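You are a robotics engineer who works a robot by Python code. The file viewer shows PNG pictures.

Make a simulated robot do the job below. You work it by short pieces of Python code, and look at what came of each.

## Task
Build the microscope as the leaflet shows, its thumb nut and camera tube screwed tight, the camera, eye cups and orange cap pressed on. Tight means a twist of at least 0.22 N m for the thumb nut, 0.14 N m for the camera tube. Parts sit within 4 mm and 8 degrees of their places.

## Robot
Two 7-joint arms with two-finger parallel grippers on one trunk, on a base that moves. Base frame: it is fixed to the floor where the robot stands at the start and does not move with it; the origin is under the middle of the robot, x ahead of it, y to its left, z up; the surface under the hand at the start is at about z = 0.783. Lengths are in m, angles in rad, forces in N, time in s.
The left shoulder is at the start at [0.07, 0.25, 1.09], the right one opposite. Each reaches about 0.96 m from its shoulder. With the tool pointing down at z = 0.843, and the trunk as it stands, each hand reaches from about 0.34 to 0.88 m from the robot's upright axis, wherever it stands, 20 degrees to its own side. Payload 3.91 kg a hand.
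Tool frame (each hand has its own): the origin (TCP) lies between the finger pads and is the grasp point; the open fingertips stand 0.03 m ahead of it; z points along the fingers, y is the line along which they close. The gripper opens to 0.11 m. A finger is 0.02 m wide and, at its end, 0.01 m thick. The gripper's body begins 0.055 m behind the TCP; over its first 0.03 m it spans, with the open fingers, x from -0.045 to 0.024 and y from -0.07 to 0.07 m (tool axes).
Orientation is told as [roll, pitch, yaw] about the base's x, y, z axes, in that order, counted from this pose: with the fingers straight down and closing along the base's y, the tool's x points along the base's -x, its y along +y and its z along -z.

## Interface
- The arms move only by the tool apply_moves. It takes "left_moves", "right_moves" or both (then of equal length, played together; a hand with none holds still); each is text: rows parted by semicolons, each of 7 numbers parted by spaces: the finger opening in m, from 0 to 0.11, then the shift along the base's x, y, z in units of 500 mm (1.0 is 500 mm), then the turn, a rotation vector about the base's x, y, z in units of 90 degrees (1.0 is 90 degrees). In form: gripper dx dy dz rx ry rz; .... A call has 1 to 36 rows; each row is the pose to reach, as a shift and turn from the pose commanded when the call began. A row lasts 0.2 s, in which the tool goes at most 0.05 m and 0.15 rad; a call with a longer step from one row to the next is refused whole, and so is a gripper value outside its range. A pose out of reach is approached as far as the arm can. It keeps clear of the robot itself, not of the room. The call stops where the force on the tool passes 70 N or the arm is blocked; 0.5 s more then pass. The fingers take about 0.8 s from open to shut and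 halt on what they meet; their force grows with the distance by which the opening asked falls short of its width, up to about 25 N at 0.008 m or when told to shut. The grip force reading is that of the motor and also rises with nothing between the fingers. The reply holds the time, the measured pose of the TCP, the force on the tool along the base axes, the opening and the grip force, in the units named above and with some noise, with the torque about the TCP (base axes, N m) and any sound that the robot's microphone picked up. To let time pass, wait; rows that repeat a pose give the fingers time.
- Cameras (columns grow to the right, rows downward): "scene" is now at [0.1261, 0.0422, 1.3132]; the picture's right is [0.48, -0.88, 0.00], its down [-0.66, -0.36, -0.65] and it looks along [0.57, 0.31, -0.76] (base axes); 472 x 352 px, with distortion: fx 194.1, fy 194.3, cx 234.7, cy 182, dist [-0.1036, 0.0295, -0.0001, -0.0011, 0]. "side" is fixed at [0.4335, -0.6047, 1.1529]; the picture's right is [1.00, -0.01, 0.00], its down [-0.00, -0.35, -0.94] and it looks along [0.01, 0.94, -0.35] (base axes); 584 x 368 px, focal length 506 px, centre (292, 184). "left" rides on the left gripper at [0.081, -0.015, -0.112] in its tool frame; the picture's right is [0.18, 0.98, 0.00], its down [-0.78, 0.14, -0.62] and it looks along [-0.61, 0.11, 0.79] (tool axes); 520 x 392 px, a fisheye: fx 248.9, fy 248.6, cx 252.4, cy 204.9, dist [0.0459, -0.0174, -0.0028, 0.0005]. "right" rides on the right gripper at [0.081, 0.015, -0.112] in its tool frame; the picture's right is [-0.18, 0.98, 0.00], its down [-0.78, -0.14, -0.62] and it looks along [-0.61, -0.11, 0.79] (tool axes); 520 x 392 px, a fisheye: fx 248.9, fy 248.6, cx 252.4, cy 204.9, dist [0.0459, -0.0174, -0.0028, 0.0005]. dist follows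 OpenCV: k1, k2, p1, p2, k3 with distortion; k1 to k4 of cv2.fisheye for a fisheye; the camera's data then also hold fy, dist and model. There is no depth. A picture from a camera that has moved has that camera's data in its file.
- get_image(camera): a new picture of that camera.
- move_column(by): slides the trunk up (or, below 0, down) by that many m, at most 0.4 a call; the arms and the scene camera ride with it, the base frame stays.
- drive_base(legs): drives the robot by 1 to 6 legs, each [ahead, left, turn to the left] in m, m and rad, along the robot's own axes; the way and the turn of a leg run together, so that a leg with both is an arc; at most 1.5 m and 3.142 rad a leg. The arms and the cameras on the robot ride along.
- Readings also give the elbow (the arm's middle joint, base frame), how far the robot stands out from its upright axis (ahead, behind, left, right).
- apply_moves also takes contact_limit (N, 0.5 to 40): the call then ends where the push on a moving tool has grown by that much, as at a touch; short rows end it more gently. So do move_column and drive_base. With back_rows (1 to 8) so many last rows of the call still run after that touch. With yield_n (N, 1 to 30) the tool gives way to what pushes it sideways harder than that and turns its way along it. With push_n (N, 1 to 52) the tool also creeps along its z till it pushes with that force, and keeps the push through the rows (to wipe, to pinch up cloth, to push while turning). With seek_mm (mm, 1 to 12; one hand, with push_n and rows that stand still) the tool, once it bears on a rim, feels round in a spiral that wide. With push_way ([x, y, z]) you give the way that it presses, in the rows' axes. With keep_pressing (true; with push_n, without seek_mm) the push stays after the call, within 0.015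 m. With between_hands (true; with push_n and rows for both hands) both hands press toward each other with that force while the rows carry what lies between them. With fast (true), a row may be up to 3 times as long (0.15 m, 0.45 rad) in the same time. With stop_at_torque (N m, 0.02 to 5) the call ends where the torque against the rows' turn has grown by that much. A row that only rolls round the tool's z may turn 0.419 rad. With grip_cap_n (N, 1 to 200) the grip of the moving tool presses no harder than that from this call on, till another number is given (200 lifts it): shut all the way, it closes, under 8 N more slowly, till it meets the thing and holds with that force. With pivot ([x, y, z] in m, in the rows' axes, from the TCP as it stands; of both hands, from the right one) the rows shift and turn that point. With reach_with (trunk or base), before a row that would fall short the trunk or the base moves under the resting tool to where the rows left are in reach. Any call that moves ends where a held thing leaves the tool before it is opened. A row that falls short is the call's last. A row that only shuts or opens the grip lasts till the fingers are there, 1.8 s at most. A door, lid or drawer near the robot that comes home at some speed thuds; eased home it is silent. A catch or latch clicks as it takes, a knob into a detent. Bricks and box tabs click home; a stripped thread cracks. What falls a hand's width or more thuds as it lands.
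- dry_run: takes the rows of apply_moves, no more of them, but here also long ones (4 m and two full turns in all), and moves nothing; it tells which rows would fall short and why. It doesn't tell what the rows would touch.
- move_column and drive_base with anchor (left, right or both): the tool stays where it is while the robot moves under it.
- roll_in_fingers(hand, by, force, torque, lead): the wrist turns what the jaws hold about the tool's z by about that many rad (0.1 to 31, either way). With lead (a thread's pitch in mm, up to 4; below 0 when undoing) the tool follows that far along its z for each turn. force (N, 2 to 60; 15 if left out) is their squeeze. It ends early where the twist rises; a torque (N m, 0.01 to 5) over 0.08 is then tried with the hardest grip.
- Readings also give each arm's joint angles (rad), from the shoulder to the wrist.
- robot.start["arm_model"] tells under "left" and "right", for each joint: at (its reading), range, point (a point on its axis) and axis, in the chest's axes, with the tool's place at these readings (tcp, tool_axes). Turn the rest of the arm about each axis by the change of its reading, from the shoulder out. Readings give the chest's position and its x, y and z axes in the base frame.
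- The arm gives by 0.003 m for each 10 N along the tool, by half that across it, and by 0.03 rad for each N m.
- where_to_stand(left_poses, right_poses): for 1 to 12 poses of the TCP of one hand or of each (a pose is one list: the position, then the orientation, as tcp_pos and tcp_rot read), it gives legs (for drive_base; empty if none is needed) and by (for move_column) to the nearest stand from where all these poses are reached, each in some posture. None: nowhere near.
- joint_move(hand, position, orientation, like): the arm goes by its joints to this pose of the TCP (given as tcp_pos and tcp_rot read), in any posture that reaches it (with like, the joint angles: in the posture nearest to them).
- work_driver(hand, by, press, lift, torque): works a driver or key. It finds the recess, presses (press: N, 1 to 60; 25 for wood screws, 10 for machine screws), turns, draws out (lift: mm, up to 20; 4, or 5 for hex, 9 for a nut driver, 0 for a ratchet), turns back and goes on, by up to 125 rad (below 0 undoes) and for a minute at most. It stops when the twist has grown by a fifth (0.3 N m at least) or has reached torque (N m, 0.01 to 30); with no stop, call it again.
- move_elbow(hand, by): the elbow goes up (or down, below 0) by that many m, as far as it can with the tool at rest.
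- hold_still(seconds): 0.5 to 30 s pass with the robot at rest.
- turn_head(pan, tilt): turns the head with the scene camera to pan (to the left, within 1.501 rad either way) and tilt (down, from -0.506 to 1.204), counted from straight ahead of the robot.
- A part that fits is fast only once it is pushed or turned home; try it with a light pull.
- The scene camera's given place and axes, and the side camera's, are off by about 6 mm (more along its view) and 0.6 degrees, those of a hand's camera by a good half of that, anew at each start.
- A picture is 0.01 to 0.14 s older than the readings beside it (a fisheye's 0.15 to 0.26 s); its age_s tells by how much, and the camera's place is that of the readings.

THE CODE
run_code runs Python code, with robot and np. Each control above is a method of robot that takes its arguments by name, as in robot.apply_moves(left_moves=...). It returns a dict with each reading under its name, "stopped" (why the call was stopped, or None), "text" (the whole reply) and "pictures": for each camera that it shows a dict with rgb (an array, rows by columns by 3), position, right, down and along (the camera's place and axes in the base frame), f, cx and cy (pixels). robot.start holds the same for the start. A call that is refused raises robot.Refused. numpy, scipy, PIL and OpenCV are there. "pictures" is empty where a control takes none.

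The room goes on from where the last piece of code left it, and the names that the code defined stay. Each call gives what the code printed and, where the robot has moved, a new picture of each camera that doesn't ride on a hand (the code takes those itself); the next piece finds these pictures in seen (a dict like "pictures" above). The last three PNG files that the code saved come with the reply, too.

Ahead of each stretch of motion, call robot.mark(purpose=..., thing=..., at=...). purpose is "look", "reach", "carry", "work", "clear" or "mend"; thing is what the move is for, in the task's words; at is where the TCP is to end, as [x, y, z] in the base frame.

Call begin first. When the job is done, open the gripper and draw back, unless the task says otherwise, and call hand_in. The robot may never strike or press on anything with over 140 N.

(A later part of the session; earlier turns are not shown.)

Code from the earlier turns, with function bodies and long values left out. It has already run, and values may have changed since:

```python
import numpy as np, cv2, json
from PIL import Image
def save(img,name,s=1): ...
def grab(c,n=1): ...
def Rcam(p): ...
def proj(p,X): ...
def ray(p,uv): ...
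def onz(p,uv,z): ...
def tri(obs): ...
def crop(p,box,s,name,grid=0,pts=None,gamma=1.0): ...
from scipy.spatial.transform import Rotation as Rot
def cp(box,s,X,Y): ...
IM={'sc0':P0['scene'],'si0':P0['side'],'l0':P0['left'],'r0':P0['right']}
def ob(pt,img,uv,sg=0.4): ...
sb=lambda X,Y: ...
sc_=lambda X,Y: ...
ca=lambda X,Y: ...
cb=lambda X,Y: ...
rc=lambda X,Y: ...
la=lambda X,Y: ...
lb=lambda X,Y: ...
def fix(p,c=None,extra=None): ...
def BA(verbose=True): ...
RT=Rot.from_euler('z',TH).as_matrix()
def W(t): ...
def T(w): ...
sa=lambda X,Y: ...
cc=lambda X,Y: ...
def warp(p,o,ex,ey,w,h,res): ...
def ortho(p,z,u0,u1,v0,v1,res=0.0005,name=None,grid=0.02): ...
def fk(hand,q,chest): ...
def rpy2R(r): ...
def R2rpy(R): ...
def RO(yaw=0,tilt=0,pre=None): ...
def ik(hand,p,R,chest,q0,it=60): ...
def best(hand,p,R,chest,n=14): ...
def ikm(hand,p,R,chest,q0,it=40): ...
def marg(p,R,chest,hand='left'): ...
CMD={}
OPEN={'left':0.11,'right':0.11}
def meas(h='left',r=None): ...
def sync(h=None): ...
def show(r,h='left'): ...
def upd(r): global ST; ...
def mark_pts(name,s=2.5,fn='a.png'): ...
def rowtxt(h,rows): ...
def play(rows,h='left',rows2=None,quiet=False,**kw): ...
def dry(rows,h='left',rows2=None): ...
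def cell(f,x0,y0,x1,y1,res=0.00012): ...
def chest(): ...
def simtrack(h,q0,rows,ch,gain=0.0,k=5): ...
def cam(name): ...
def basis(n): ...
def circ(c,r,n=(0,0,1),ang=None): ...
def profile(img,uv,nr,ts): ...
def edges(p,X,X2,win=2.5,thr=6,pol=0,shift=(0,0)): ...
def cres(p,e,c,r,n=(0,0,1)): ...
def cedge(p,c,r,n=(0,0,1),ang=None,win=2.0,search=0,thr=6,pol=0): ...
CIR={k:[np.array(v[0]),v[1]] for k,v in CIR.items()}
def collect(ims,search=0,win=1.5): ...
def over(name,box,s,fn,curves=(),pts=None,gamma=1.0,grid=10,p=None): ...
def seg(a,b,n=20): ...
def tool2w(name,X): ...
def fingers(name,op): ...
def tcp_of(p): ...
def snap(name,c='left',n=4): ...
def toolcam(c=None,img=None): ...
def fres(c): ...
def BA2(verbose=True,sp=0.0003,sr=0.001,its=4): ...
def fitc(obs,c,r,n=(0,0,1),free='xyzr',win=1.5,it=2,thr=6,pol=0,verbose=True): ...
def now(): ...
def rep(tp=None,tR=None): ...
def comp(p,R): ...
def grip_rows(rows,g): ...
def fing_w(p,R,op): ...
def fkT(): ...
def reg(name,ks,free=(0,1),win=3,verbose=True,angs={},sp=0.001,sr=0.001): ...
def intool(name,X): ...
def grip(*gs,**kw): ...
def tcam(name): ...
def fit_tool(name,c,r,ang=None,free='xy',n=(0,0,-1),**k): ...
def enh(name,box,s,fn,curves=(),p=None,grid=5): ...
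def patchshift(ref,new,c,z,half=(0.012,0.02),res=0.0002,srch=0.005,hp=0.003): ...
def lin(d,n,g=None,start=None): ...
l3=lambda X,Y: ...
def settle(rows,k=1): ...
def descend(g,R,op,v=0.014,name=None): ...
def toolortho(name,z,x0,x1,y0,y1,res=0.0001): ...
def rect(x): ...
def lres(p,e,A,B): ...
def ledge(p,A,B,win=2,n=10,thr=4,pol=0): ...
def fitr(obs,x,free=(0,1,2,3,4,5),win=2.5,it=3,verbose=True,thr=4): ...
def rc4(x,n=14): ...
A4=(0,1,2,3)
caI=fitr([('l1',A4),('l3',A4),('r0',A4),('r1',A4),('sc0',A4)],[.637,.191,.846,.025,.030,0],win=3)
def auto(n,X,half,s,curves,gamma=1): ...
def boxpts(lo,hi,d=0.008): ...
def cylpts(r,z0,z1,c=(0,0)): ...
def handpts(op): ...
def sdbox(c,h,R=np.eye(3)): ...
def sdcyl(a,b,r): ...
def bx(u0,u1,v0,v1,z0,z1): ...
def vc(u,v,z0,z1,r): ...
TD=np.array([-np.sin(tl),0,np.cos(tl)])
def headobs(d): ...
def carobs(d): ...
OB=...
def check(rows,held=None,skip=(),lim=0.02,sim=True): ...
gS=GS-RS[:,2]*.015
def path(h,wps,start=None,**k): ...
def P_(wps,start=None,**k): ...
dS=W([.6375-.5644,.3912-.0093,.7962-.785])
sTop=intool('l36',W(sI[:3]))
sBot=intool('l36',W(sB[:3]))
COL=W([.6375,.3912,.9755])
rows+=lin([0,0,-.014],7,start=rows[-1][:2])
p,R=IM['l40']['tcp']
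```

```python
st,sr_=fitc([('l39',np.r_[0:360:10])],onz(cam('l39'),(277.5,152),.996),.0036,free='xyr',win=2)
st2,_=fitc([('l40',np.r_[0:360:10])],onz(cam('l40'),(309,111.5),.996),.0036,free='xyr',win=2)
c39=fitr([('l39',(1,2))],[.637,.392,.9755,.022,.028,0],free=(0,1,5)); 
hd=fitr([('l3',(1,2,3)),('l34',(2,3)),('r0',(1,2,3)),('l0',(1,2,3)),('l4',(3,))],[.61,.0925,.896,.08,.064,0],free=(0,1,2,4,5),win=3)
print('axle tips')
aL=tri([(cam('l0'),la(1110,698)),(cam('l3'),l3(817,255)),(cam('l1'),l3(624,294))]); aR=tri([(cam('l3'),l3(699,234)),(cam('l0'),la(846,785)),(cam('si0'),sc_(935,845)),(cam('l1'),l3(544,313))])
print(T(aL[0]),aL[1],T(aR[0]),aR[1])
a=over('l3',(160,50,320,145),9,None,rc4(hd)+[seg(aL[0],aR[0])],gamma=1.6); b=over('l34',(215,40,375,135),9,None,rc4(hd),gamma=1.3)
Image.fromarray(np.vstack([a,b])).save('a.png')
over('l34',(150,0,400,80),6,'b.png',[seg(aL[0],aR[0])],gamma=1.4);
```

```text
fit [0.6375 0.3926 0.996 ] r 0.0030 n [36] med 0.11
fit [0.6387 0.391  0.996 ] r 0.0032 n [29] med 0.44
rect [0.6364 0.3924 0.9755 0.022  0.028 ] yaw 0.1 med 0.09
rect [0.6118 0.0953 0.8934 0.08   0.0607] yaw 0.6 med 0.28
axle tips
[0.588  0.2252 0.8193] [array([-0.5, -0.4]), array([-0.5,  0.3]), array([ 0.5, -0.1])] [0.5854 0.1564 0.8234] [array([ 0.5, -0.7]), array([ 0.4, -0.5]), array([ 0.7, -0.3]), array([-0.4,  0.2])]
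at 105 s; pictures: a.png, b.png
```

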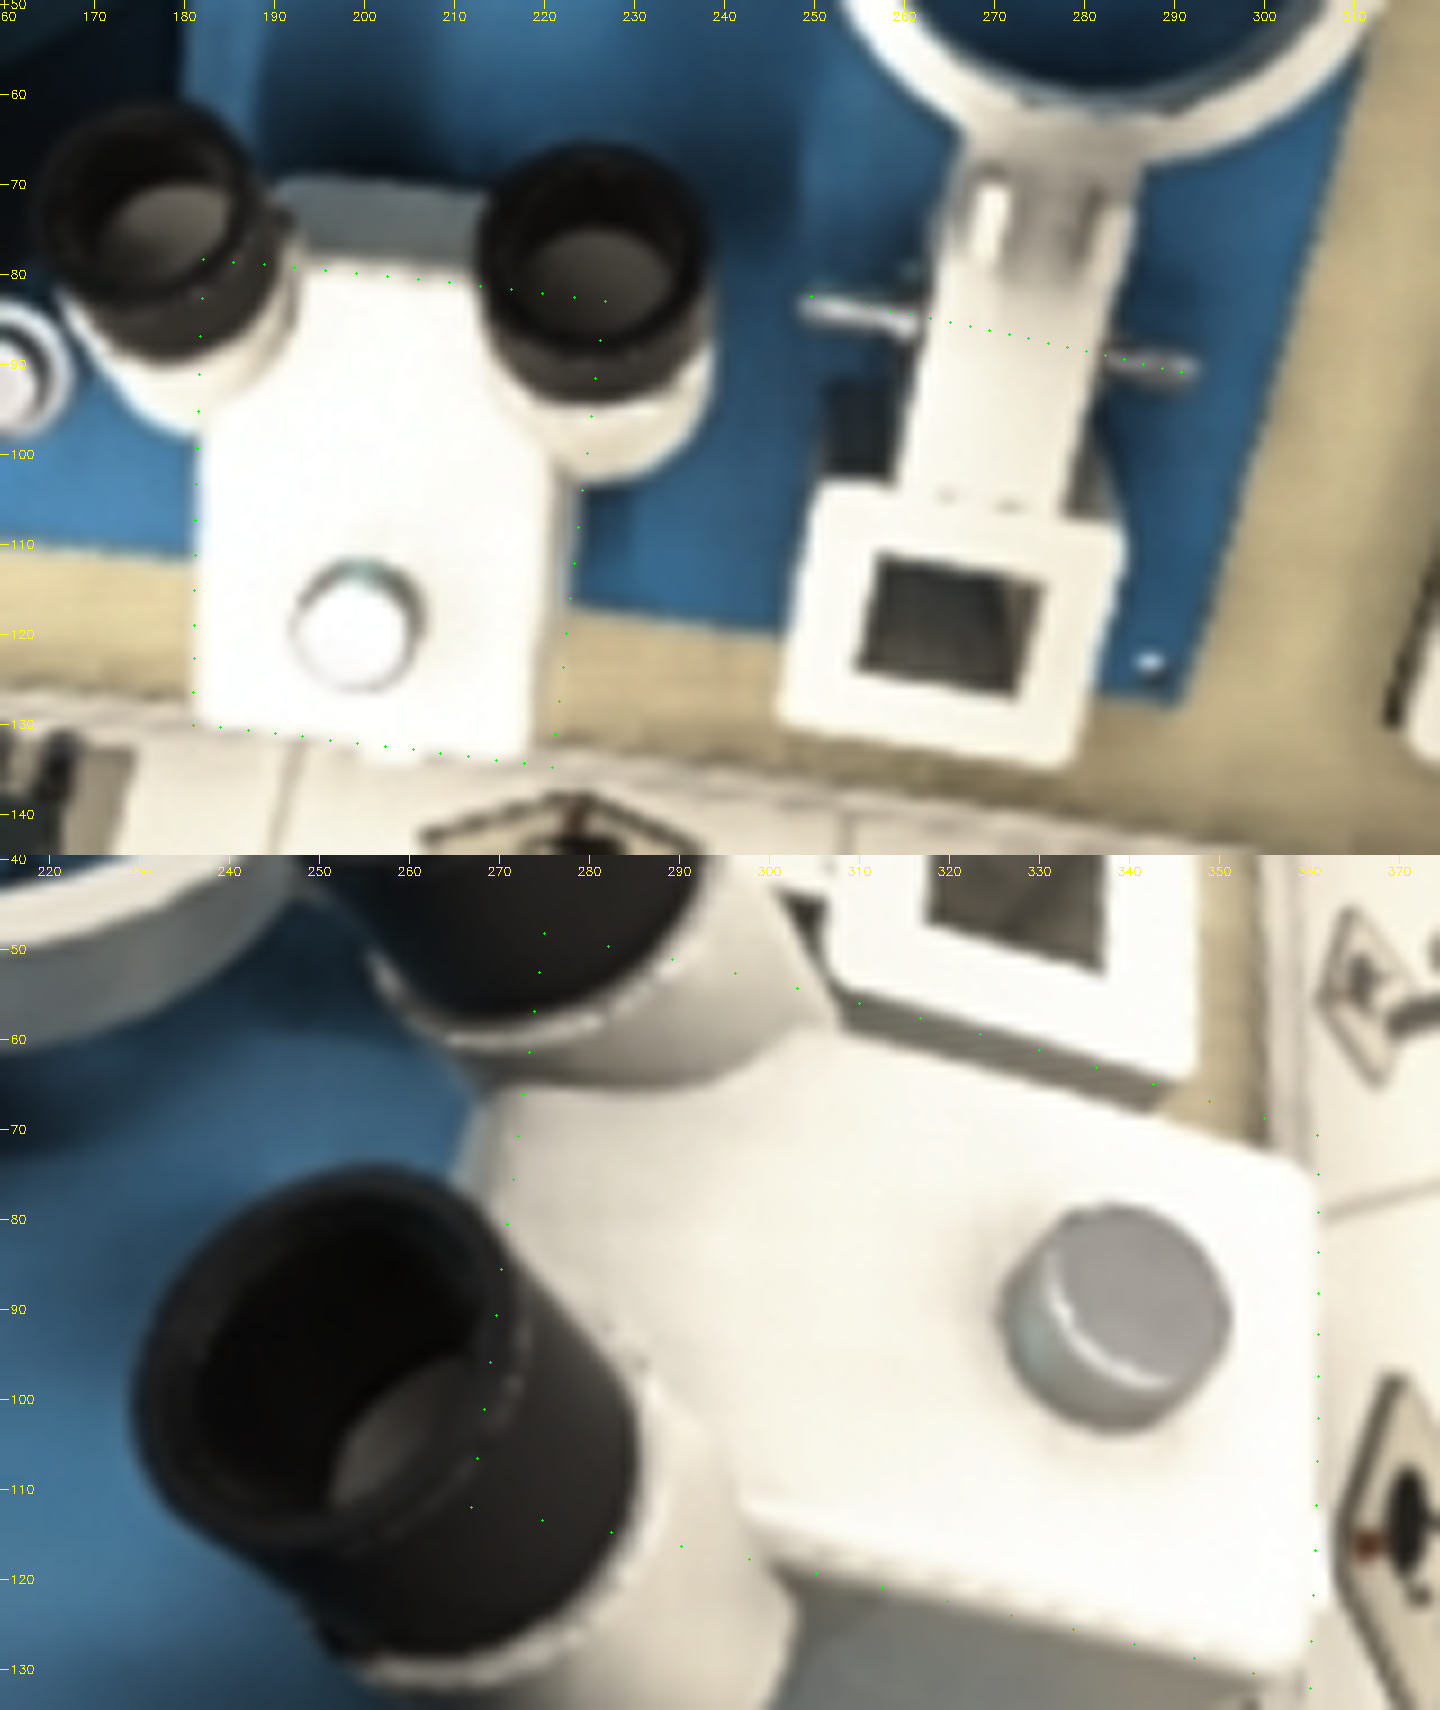

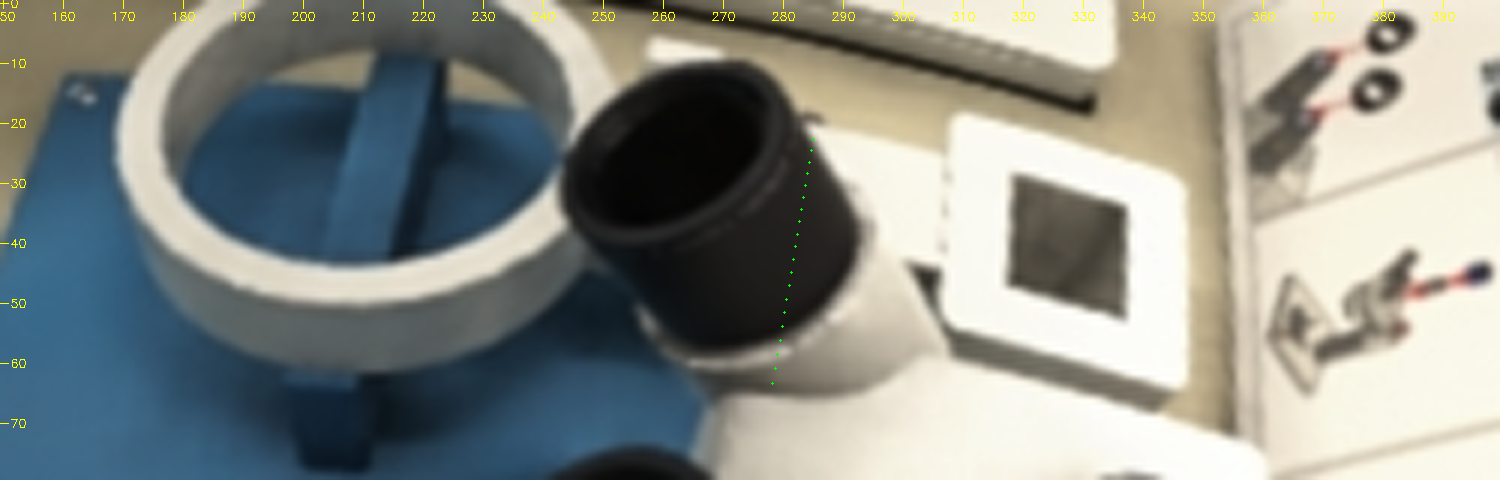

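```python
def headobs(d):
    d=np.array(d); return [bx(.568+d[0],.653+d[0],.064+d[1],.122+d[1],.785+d[2],.895+d[2]),vc(.627+d[0],.093+d[1],.89+d[2],.904+d[2],.011),bx(.65+d[0],.663+d[0],.086+d[1],.1+d[1],.85+d[2],.875+d[2])]+[sdcyl(np.array([.5566,v,.9207])+d,np.array([.5566,v,.9207])+d-TD*.06,.018) for v in(.0616,.1237)]
OB['head']=headobs([0,0,0]); OB['sleeve']=[bx(.6185,.6565,.369,.413,.796,.915)]
RC=RO(0,-22); GC=W([.6373,.191,.829]); gC=GC-RC[:,2]*.015
p,R=CMD['left']
rowsA=[(p,R,0.052)]
rowsA+=P_([(p+W([0,-.055,.03]),R,0.056),(W([.635,.24,.965]),RO(-45,-30),0.066),(gC+[0,0,.11],RC,0.072),(gC+[0,0,.05],RC,0.072)],blend=[.025,.04,.02],slow0=(.01,.015),start=rowsA[-1])
rowsB=P_([(gC,RC,0.07)],start=rowsA[-1],v=.018)
Q=check(rowsA+rowsB); d=dry(rowsA+rowsB)
```

```text
26 rows; near: {'body-column': (11.2, 0), 'fing-column': (14.4, 0), 'fing-sleeve': (6.9, 0), 'fing-head': (16.0, 18), 'fing-carrier': (6.0, 25), 'body-head': (3.1, 25)}
  q end [ 1.34  0.97 -1.88  1.11  1.88 -1.41  0.46] min margin [1.34 1.32 0.42 0.99 0.98 0.27 2.2 ]
26 rows: every row is in reach
at 105 s; pictures: scene, side
```

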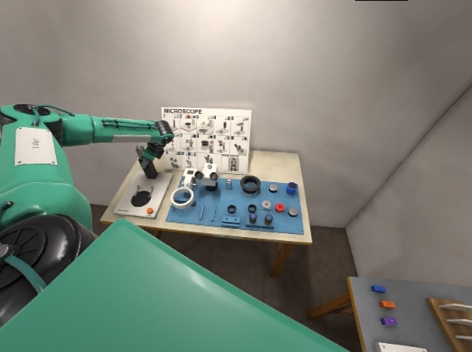

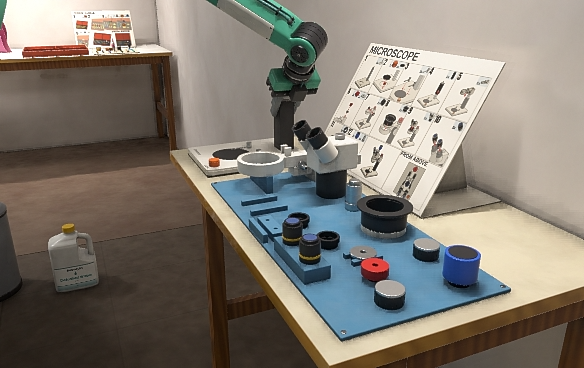

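```python
GC=W([.6373,.191,.832]); gC=GC-RC[:,2]*.015
robot.mark(purpose='clear',thing='sleeve',at=(p+W([0,-.055,.03])).tolist())
r=play(rowsA[:1],quiet=True)
robot.mark(purpose='reach',thing='carrier arm',at=gC.tolist())
r=play(settle(rowsA[1:])); rep(); snap('l41',n=6)
cI=fitr([('l41',A4)],caI,free=(0,1,3,4,5),win=3); ri,_=fitc([('l41',None)],*CIR['ringI'],free='xyr',win=3,it=3)
over('l41',(100,0,400,250),4.5,'a.png',rc4(cI)+rc4(cI-[0,0,.058,0,0,0])+[circ(ri,.038),seg(aL[0],aR[0])],gamma=1.3);
```

```text
t=109.7 stop: None | T [0.6409 0.1917 0.8932] rot [-0.29 22.23  0.19] F [ 0.5  0.3 -0.8] M [-0.03  0.    0.  ] open 0.0717 grip 0.2
   q [1.459, 1.045, -1.888, 1.23, 1.873, -1.485, 0.527] elbow [0.4139 0.3646 1.2189]
    left joints allow a turn about the tool's z of: [3.491, -2.443]
   err mm [-2.   0.7  0.3] deg [-0.27  0.23  0.3 ]
now T [0.6412 0.1924 0.8946] rot [-0.22 22.12  0.25] | vs cmd mm [-1.8  1.4  1.7] deg [-0.21  0.12  0.33]
rect [0.6376 0.1917 0.8427 0.0242 0.0301] yaw 0.0 med 0.10
fit [0.5042 0.1914 0.8436] r 0.0378 n [23] med 0.09
at 110 s; pictures: scene, side, a.png
```

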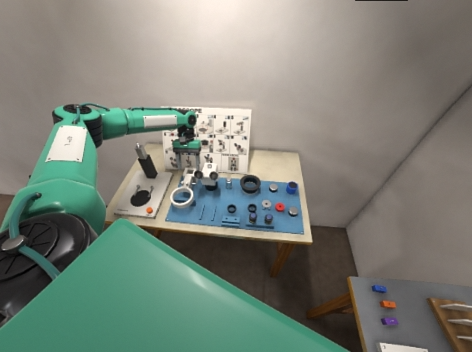

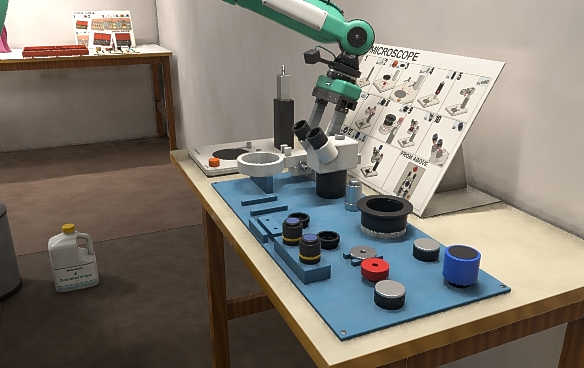

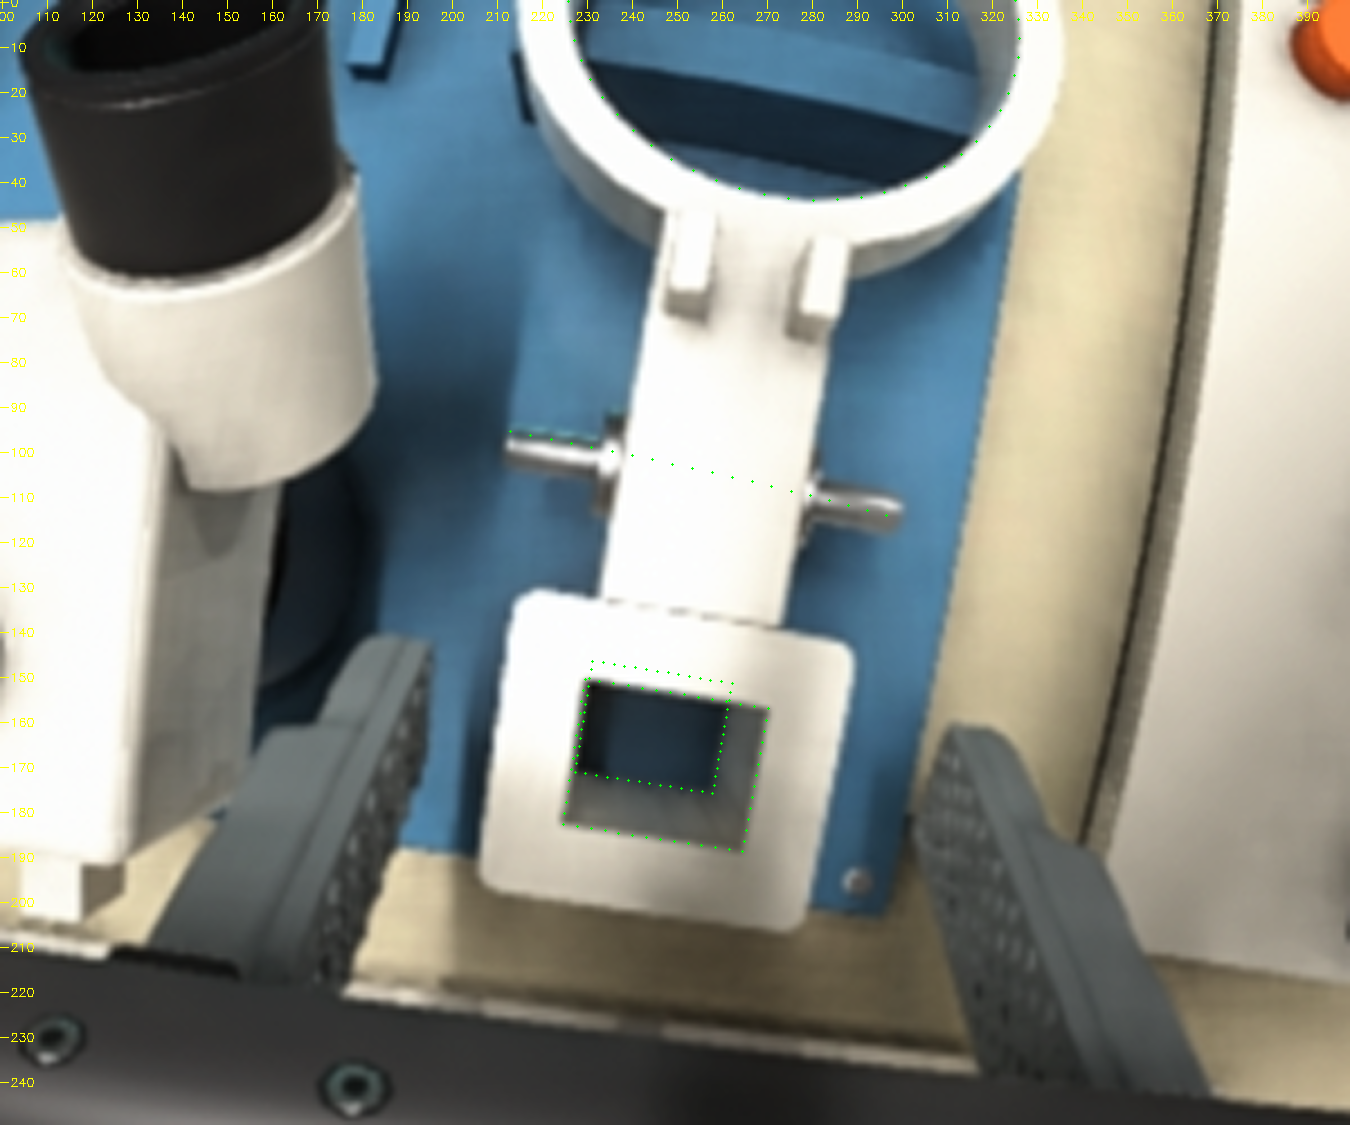

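```python
descend(gC+W([.0005,0,0]),RC,0.068,v=.018,name='l42')
cI=fitr([('l42',A4)],cI,free=(0,1,3,4,5),win=4); o=intool('l42',W(cI[:3])); print(o)
if abs(o[1])<0.0018:
    r=grip(0.060,0.040); snap('l43',n=8); rep()
    cI=fitr([('l43',A4)],cI,free=(0,1,3,4,5),win=5); cI=fitr([('l43',A4)],cI,free=(0,1,3,4,5),win=2); print(intool('l43',W(cI[:3])))
    over('l43',(130,0,380,250),4.5,'a.png',rc4(cI)+rc4(cI-[0,0,.058,0,0,0]),gamma=1.2);
```

```text
t=111.3 stop: None | T [0.6438 0.1904 0.8457] rot [-0.06 22.46  0.3 ] F [ 0.5 -0.  -0.3] M [ 0.01 -0.01 -0.01] open 0.0685 grip 0.0
   q [1.377, 0.986, -1.904, 1.136, 1.892, -1.414, 0.478] elbow [0.4207 0.3434 1.197 ]
    left joints allow a turn about the tool's z of: [3.491, -2.618]
   err mm [ 0.4 -0.6 -0.2] deg [-0.05  0.46  0.33]
now T [0.6446 0.1921 0.8457] rot [-0.19 22.38  0.33] | vs cmd mm [ 1.2  1.1 -0.2] deg [-0.18  0.38  0.4 ]
rect [0.6375 0.1921 0.8427 0.0243 0.0302] yaw -0.2 med 0.10
[0.0054 0.0001 0.0055]
t=112.3 stop: None | T [0.6435 0.1907 0.8462] rot [-0.06 22.    0.25] F [0.5 0.7 0.3] M [ 0.04 -0.05  0.01] open 0.0561 grip 25.1
   q [1.379, 0.991, -1.904, 1.147, 1.885, -1.408, 0.485] elbow [0.4204 0.3462 1.1966]
    left_mean force: [0.16, 0.1, 0.1] / right_mean force: [0.08, 0.17, -0.01] / left joints allow a turn about the tool's z of: [3.491, -2.618]
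   err mm [ 0.1 -0.3  0.3] deg [-0.05  0.    0.27]
now T [0.6432 0.1921 0.8464] rot [-0.01 21.98  0.29] | vs cmd mm [-0.3  1.1  0.5] deg [-0.01 -0.02  0.3 ]
rect [0.6362 0.1922 0.8427 0.0244 0.0305] yaw -0.3 med 0.10
rect [0.6362 0.1923 0.8427 0.0244 0.0305] yaw -0.3 med 0.11
[0.0051 0.0002 0.0061]
at 112 s; pictures: scene, side, a.png
```

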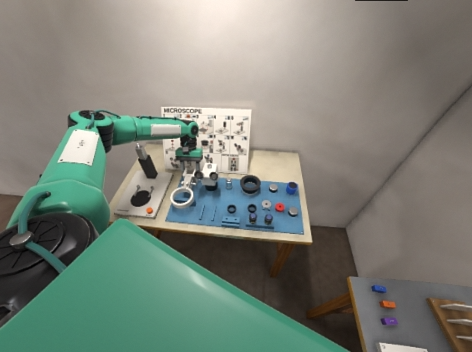

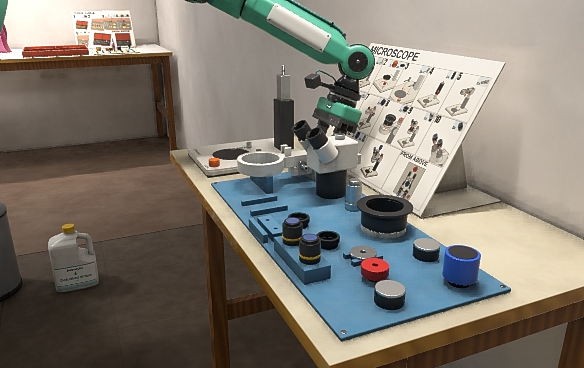

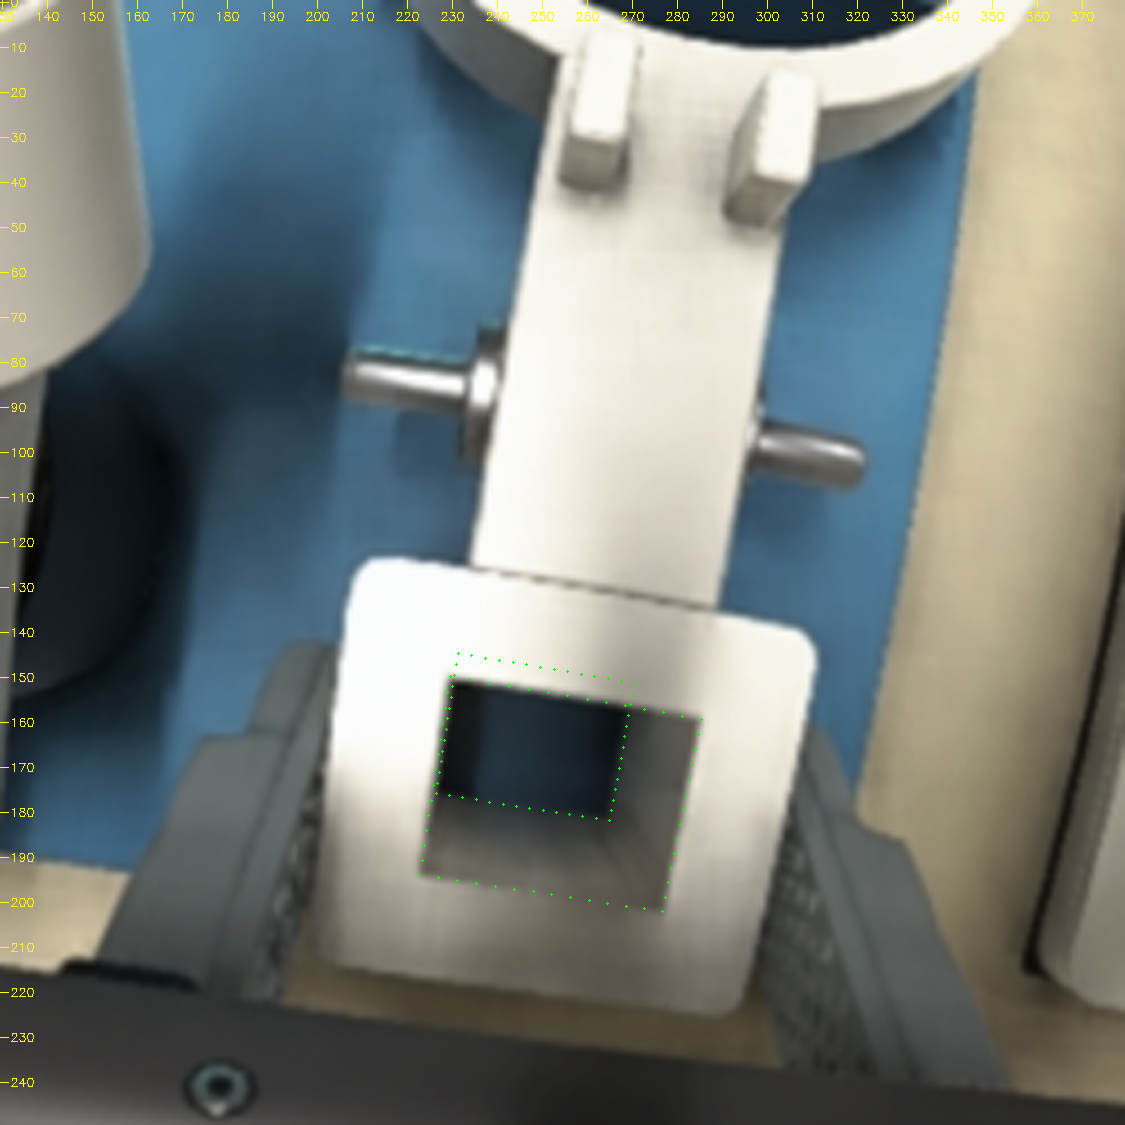

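```python
Rh=IM['l43']['tcp'][1]; cRot=Rh.T@RT; cTop=intool('l43',W(cI[:3])); cBot=cTop+cRot@[0,0,-.058]
endC=COL+[0,0,.007]-(RT@cRot.T)@cBot
robot.mark(purpose='carry',thing='carrier arm',at=(endC-[0,0,.067]).tolist())
p,R=CMD['left']
r=play(settle(P_([(p+W([0,.002,.035]),R)],v=.015,slow=None))); rep(); snap('l44',n=6)
def imgshift(a,b,box,srch=8):
    A=IM[a]['rgb'].mean(2).astype(np.float32); B=IM[b]['rgb'].mean(2).astype(np.float32)
    f=lambda I:cv2.resize(cv2.GaussianBlur(I,(0,0),.8)-cv2.GaussianBlur(I,(0,0),3),None,fx=4,fy=4,interpolation=cv2.INTER_CUBIC)
    A=f(A);B=f(B); x0,y0,x1,y1=[4*k for k in box]; s=4*srch
    m=cv2.matchTemplate(B[y0-s:y1+s,x0-s:x1+s],A[y0:y1,x0:x1],cv2.TM_CCOEFF_NORMED); iy,ix=np.unravel_index(m.argmax(),m.shape); return (ix-s)/4,(iy-s)/4,round(float(m.max()),2)
print(imgshift('l43','l44',(252,20,275,45)),imgshift('l43','l44',(205,72,240,95)),imgshift('l43','l44',(220,140,290,205)))
```

```text
t=113.5 stop: None | T [0.643  0.1931 0.8819] rot [-0.23 22.23  0.13] F [-0.3  0.3 -6.1] M [-0.04 -0.29  0.01] open 0.0561 grip 24.3
   q [1.431, 1.031, -1.881, 1.203, 1.871, -1.471, 0.511] elbow [0.4164 0.3606 1.214 ]
    left joints allow a turn about the tool's z of: [3.491, -2.443]
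   err mm [-0.4  0.1  1. ] deg [-0.21  0.23  0.22]
now T [0.6452 0.1937 0.8827] rot [-0.27 22.14  0.24] | vs cmd mm [1.8 0.7 1.8] deg [-0.26  0.14  0.34]
(np.float64(-0.75), np.float64(0.25), 0.97) (np.float64(-0.5), np.float64(0.25), 0.94) (np.float64(0.0), np.float64(-0.25), 0.98)
at 114 s; pictures: scene, side
```

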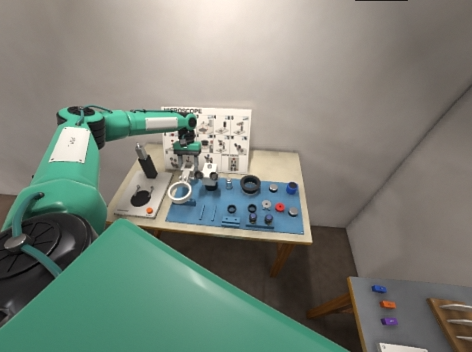

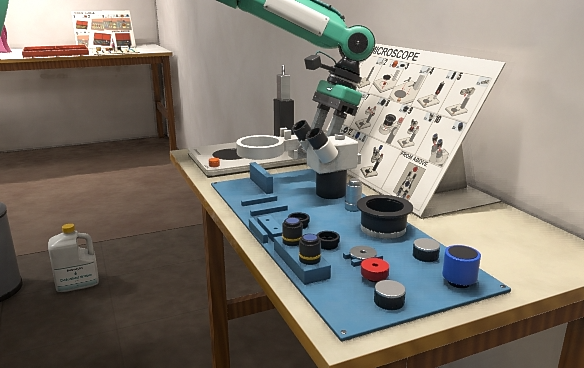

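```python
Rp=RT@cRot.T
held=np.vstack([boxpts([-.025,-.028,-.058],[.025,.028,0]),boxpts([-.09,-.016,-.045],[-.025,.016,0]),boxpts([-.055,-.036,-.025],[-.048,.036,-.018]),cylpts(.0475,-.02,0,(-.135,0))])@cRot.T+cTop
p,R=CMD['left']
rows=P_([(np.r_[p[:2],endC[2]+.04]+W([0,.03,0]),Rp),(endC+[0,0,.045],Rp),(endC,Rp)],blend=[.09,.018],v=.04,slow=(.03,.01))
check(rows,held,skip=('carrier',)); d=dry(rows)
if 'every row' in d['text']:
    r=play(settle(rows)); rep(); snap('l45',n=10); snap('si45','side',8)
    print(imgshift('l43','l45',(252,20,275,45)),imgshift('l43','l45',(205,72,240,95)),imgshift('l43','l45',(205,120,305,140)))
    p,R=IM['l45']['tcp']; xb=np.r_[T(p+R@cBot),.0244,.0305,0]; xt=np.r_[T(p+R@cTop),.0244,.0305,0]; print(xb,xt)
    enh('l45',(215,135,295,210),14,'a.png',rc4(xb)+rc4(xt));
    over('si45',(205,20,315,100),12,'b.png',rc4(xb)+rc4(xt)+[circ(p+R@(cTop+cRot@[-.135,0,0]),.0472)]);
```

```text
14 rows; near: {'held-head': (17.3, 0), 'held-column': (1.2, 11)}
  q end [ 1.74  1.29 -1.92  1.07  1.77 -1.81  0.17] min margin [1.16 1.27 0.64 1.04 0.99 0.1  2.46]
14 rows: every row is in reach
t=117.3 stop: None | T [0.6444 0.3925 1.0451] rot [-0.23 22.12  0.13] F [-0.7 -0.8 -5. ] M [ 0.01 -0.3   0.01] open 0.0561 grip 24.8
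   q [1.693, 1.304, -1.833, 1.089, 1.74, -1.833, 0.185] elbow [0.344  0.4387 1.2648]
    left joints allow a turn about the tool's z of: [3.142, -2.793]
   err mm [-0.1  1.4  0.9] deg [-0.2   0.14 -0.08]
now T [0.6446 0.3928 1.0441] rot [-0.34 22.11  0.15] | vs cmd mm [ 0.   1.8 -0.2] deg [-0.3   0.14 -0.02]
(np.float64(-0.5), np.float64(0.75), 0.74) (np.float64(-0.75), np.float64(0.75), 0.78) (np.float64(-0.25), np.float64(-0.25), 0.6)
[0.6374 0.3926 0.9823 0.0244 0.0305 0.    ] [0.6375 0.3929 1.0403 0.0244 0.0305 0.    ]
at 117 s; pictures: scene, side, a.png, b.png
```

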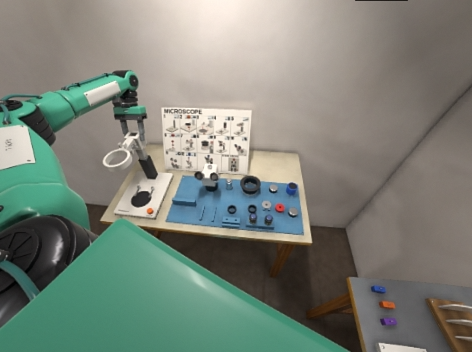

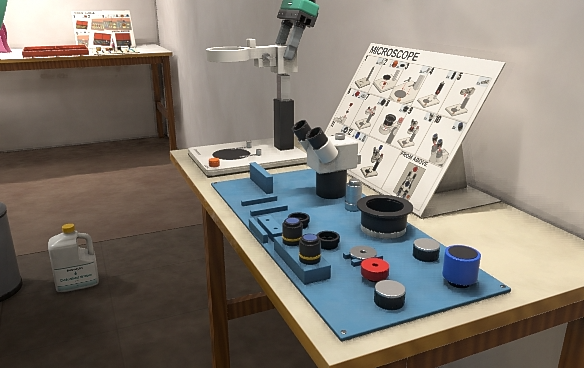

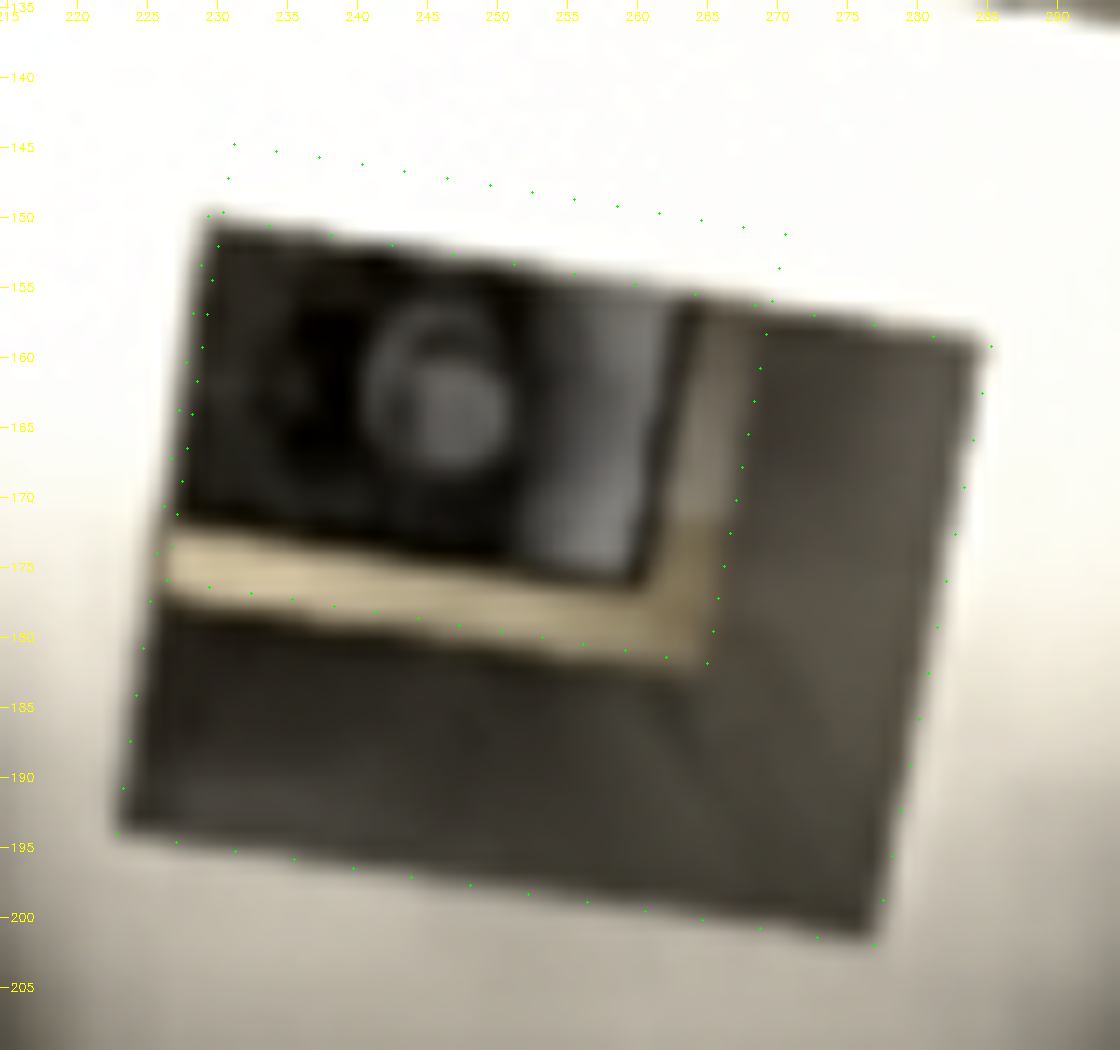

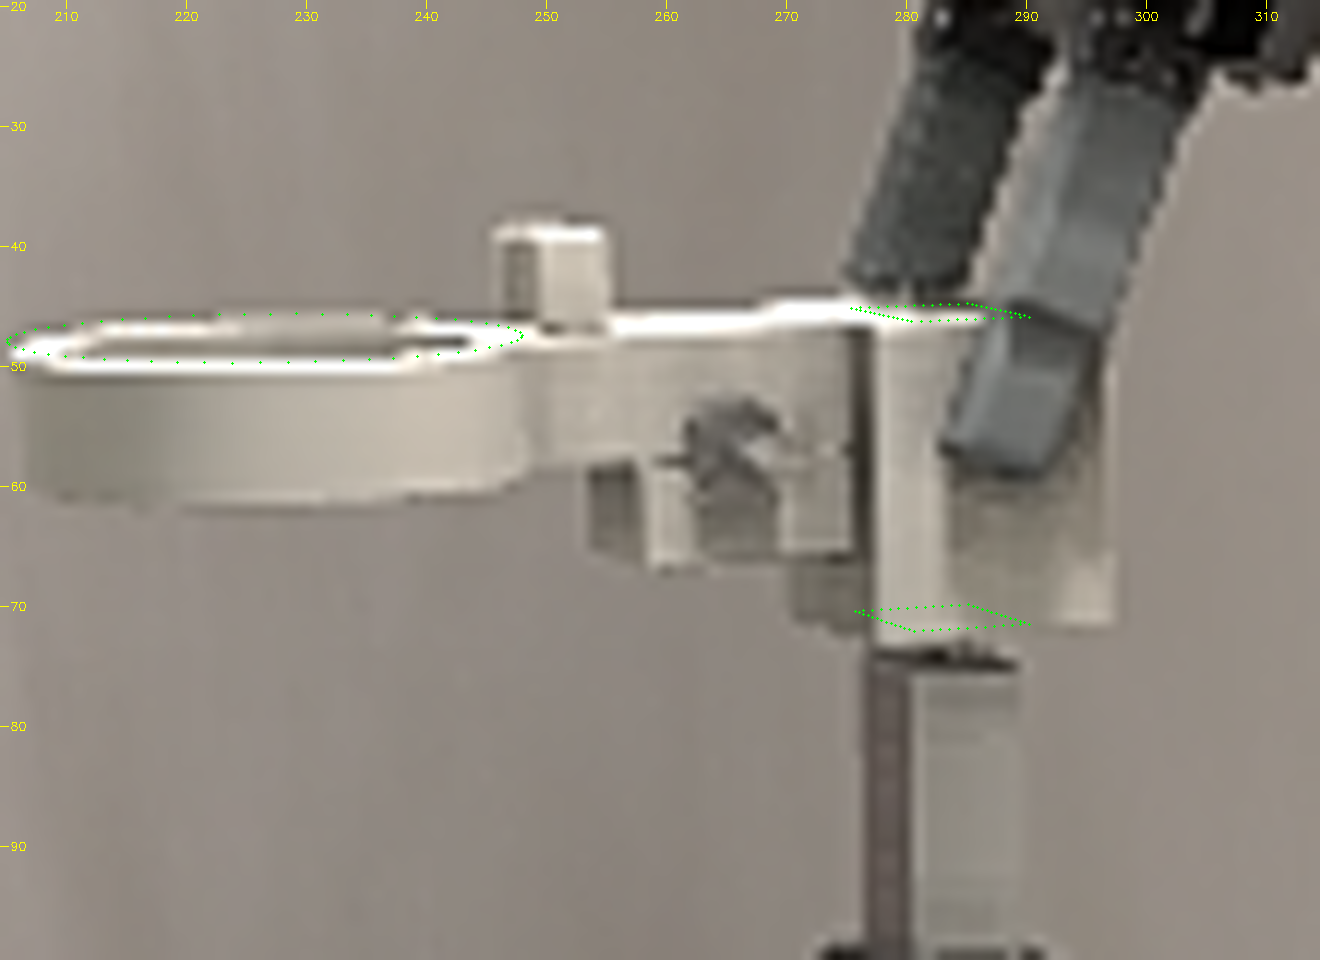

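```python
b=fitr([('l45',(1,2))],[xb[0]+.0003,xb[1],xb[2],.0244,.0305,0],free=(0,1),win=1.5)
c=fitr([('l45',(1,2))],[.6355,.3912,.9755,.022,.028,0],free=(0,1),win=1.5)
print((c-b)[:2]*1000); print('stud',T(onz(cam('l45'),(247,164.2),.997)))
enh('l45',(220,145,280,190),18,'a.png',rc4(b)+rc4(c));
```

```text
rect [0.6381 0.3922 0.9823 0.0244 0.0305] yaw 0.0 med 0.18
rect [0.6367 0.391  0.9755 0.022  0.028 ] yaw 0.0 med 0.11
[-1.3953 -1.2225]
stud [0.6364 0.3908 0.997 ]
at 117 s; pictures: a.png
```

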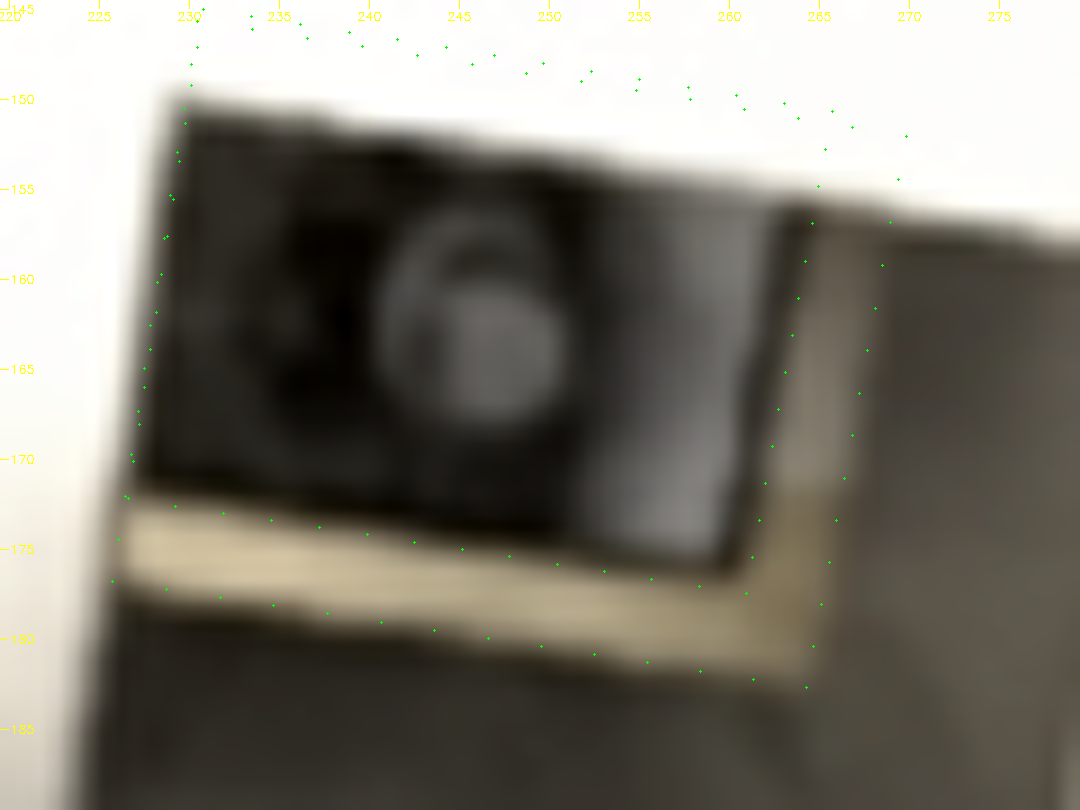

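```python
p,R=CMD['left']
dR=Rot.from_rotvec(W([0.2,0.5,0]),degrees=True).as_matrix(); piv=p+R@cBot
p1=piv+dR@(p-piv)+W([-.0011,-.001,-.001])
robot.mark(purpose='work',thing='carrier arm',at=(p1-[0,0,.066]).tolist())
rows=[(p1,dR@R,OPEN['left'])]; rows+=lin([0,0,-.012],5,start=rows[-1][:2]); rows+=lin([0,0,-.046],8,start=rows[-1][:2]); rows+=lin([0,0,-.014],7,start=rows[-1][:2])
r=play(rows,contact_limit=7); rep(); snap('l46',n=8)
p,R=IM['l46']['tcp']; print('bottom',T(p+R@cBot),'top',T(p+R@cTop))
over('l46',(130,0,380,250),4.5,'a.png',gamma=1.3);
```

```text
t=122.2 stop: stopped in row 21 (left hand): the force on the tool changed by as much as was asked; the commanded pose now lies on the row's line, as far along as the tool got | T [0.645  0.3902 0.9788] rot [ 0.   22.86  0.25] F [-0.7  0.1 -4.1] M [-0.06 -0.28 -0.01] open 0.0561 grip 24.8
   q [1.573, 1.269, -1.873, 1.047, 1.789, -1.703, 0.159] elbow [0.3557 0.4274 1.2468]
    left joints allow a turn about the tool's z of: [3.142, -2.793] / stopped in row 21 (left hand): the force on the tool changed by as much as was asked; the commanded pose now lies on the row's line, as far along as the tool got
   err mm [1.  0.3 7.6] deg [-0.19  0.38 -0.05]
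now T [0.6442 0.3923 0.9789] rot [ 0.08 22.86  0.41] | vs cmd mm [-0.8  2.1  0.1] deg [0.08 0.   0.13]
bottom [0.6362 0.3925 0.9173] top [0.6371 0.3924 0.9753]
at 122 s; pictures: scene, side, a.png
```

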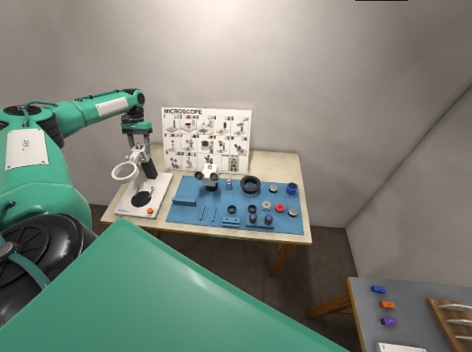

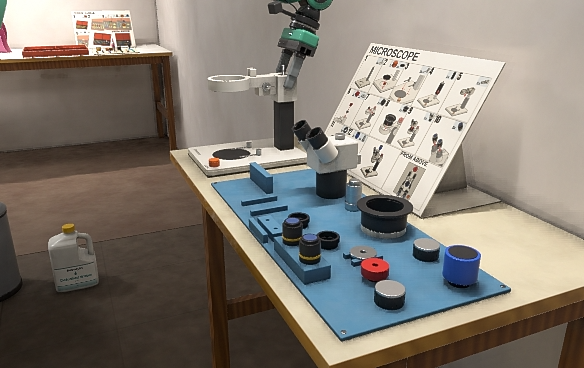

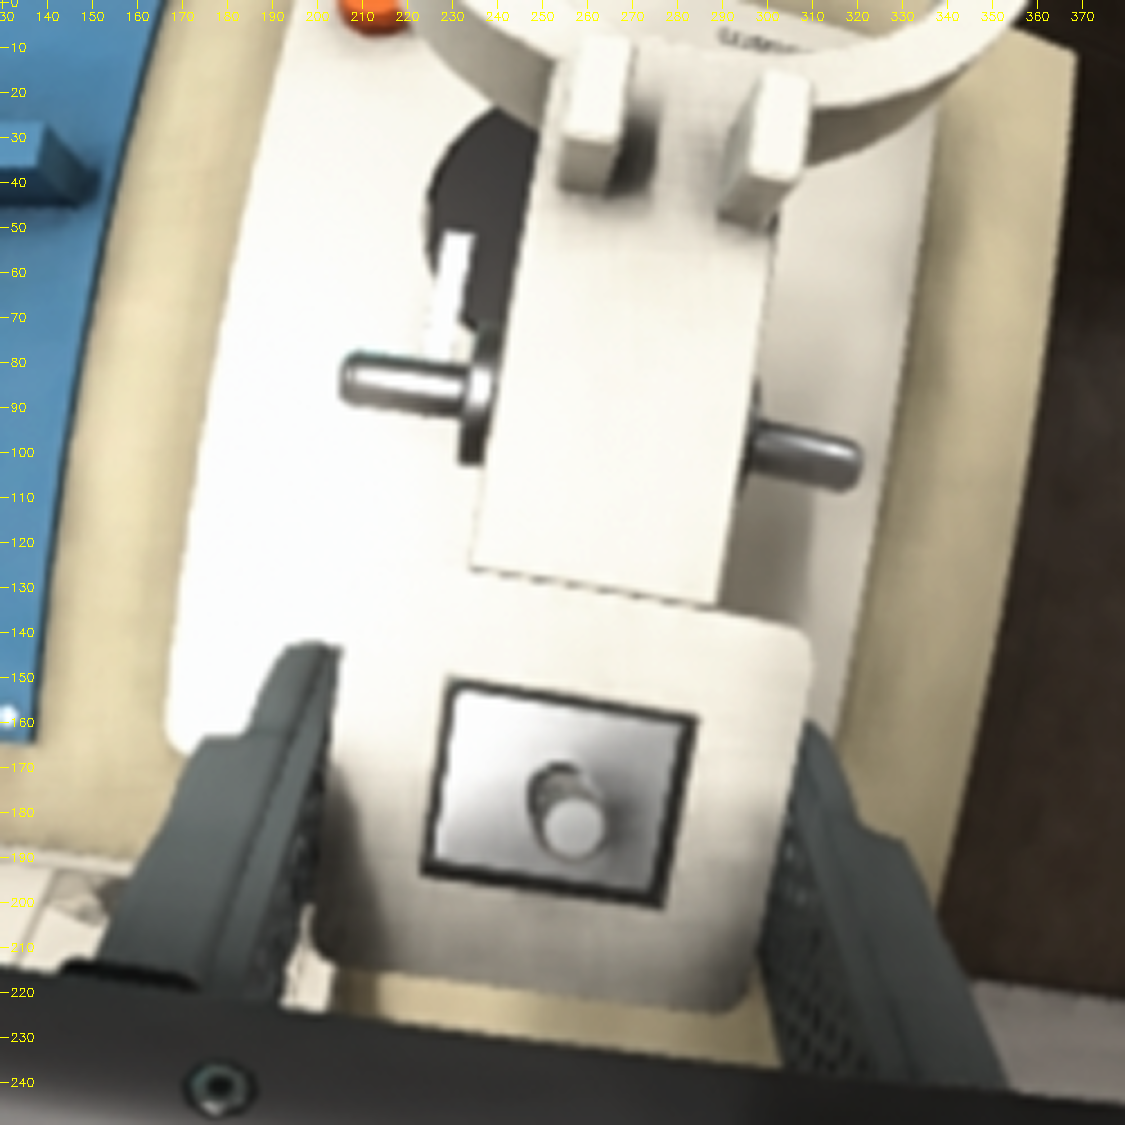

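```python
OB['carrier']=carobs([0,.2003,.1326])+[sdcyl([.587,.355,.954],[.587,.427,.954],.0035)]
wa=CIR['washer'][0]; RW=RO(15)
p,R=CMD['left']
rowsA=[(p-[0,0,.0015],R,OPEN['left']),(p-[0,0,.0015],R,0.068)]
rowsA+=P_([(p+W([.005,0,.07]),R,0.068),(W([.60,.25,1.05]),RO(0,-10),0.06),(wa+[0,0,.16],RW,0.05),(wa+[0,0,.068],RW,0.05)],blend=[.03,.08,.04],slow0=(.01,.015),start=rowsA[-1])
rowsB=P_([(wa+[0,0,.0265],RW,0.048)],start=rowsA[-1],v=.018)
Q=check(rowsA[1:]+rowsB); d=dry(rowsA+rowsB)
if 'every row' in d['text']:
    robot.mark(purpose='clear',thing='carrier arm',at=(p+[0,0,.07]).tolist())
    r=play(rowsA[:2]); snap('l47',n=4)
    robot.mark(purpose='reach',thing='washer',at=(wa+[0,0,.0265]).tolist())
    r=play(settle(rowsA[2:])); rep(); snap('l48',n=8); snap('si48','side',8)
    c,rr_=fitc([('l48',None)],*CIR['washer'],free='xyr',win=3,it=3); h,_=fitc([('l48',np.r_[0:360:15])],c,.0043,free='xyr',win=2)
    over('l48',(120,60,400,240),5,'a.png',[circ(c,rr_),circ(c-[0,0,.003],rr_)]+[circ(*CIR[k]) for k in('nut','nutH')]);
    over('si48',(200,55,310,115),12,'b.png');
```

```text
27 rows; near: {'fing-column': (16.6, 4), 'fing-carrier': (3.8, 1), 'fing-nut': (3.8, 26), 'fing-washer': (4.0, 26), 'fing-cupR': (10.8, 26), 'fing-table': (7.0, 26)}
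  q end [ 1.36  0.53 -1.9   1.51  1.4  -1.13  1.72] min margin [1.23 0.93 0.67 0.71 1.06 0.19 1.26]
28 rows: every row is in reach
t=123.5 stop: None | T [0.644  0.3921 0.9777] rot [ 0.   22.92  0.25] F [ 0.8 -0.8  0.5] M [0.01 0.01 0.  ] open 0.068 grip 0.0
   q [1.567, 1.267, -1.871, 1.045, 1.789, -1.7, 0.159] elbow [0.3586 0.4316 1.2482]
    left joints allow a turn about the tool's z of: [3.142, -2.793]
   err mm [-0.9  1.9  0.4] deg [-0.    0.06 -0.  ]
t=128.8 stop: None | T [ 0.5314 -0.1577  0.8636] rot [-0.06 -0.29 15.09] F [ 0.5  0.4 -0.4] M [-0.04 -0.01  0.  ] open 0.0503 grip 0.1
   q [1.429, 0.56, -1.885, 1.597, 1.424, -1.185, 1.747] elbow [0.4763 0.1817 1.1986]
    left joints allow a turn about the tool's z of: [4.712, -1.222]
   err mm [-1.1  0.9 -0.4] deg [ 0.02 -0.29  0.09]
now T [ 0.5328 -0.1574  0.8628] rot [-0.06 -0.07 15.14] | vs cmd mm [ 0.3  1.2 -1.2] deg [-0.04 -0.09  0.14]
fit [ 0.5326 -0.158   0.796 ] r 0.0197 n [45] med 0.12
fit [ 0.5325 -0.1579  0.796 ] r 0.0046 n [23] med 0.14
at 129 s; pictures: scene, side, a.png, b.png
```

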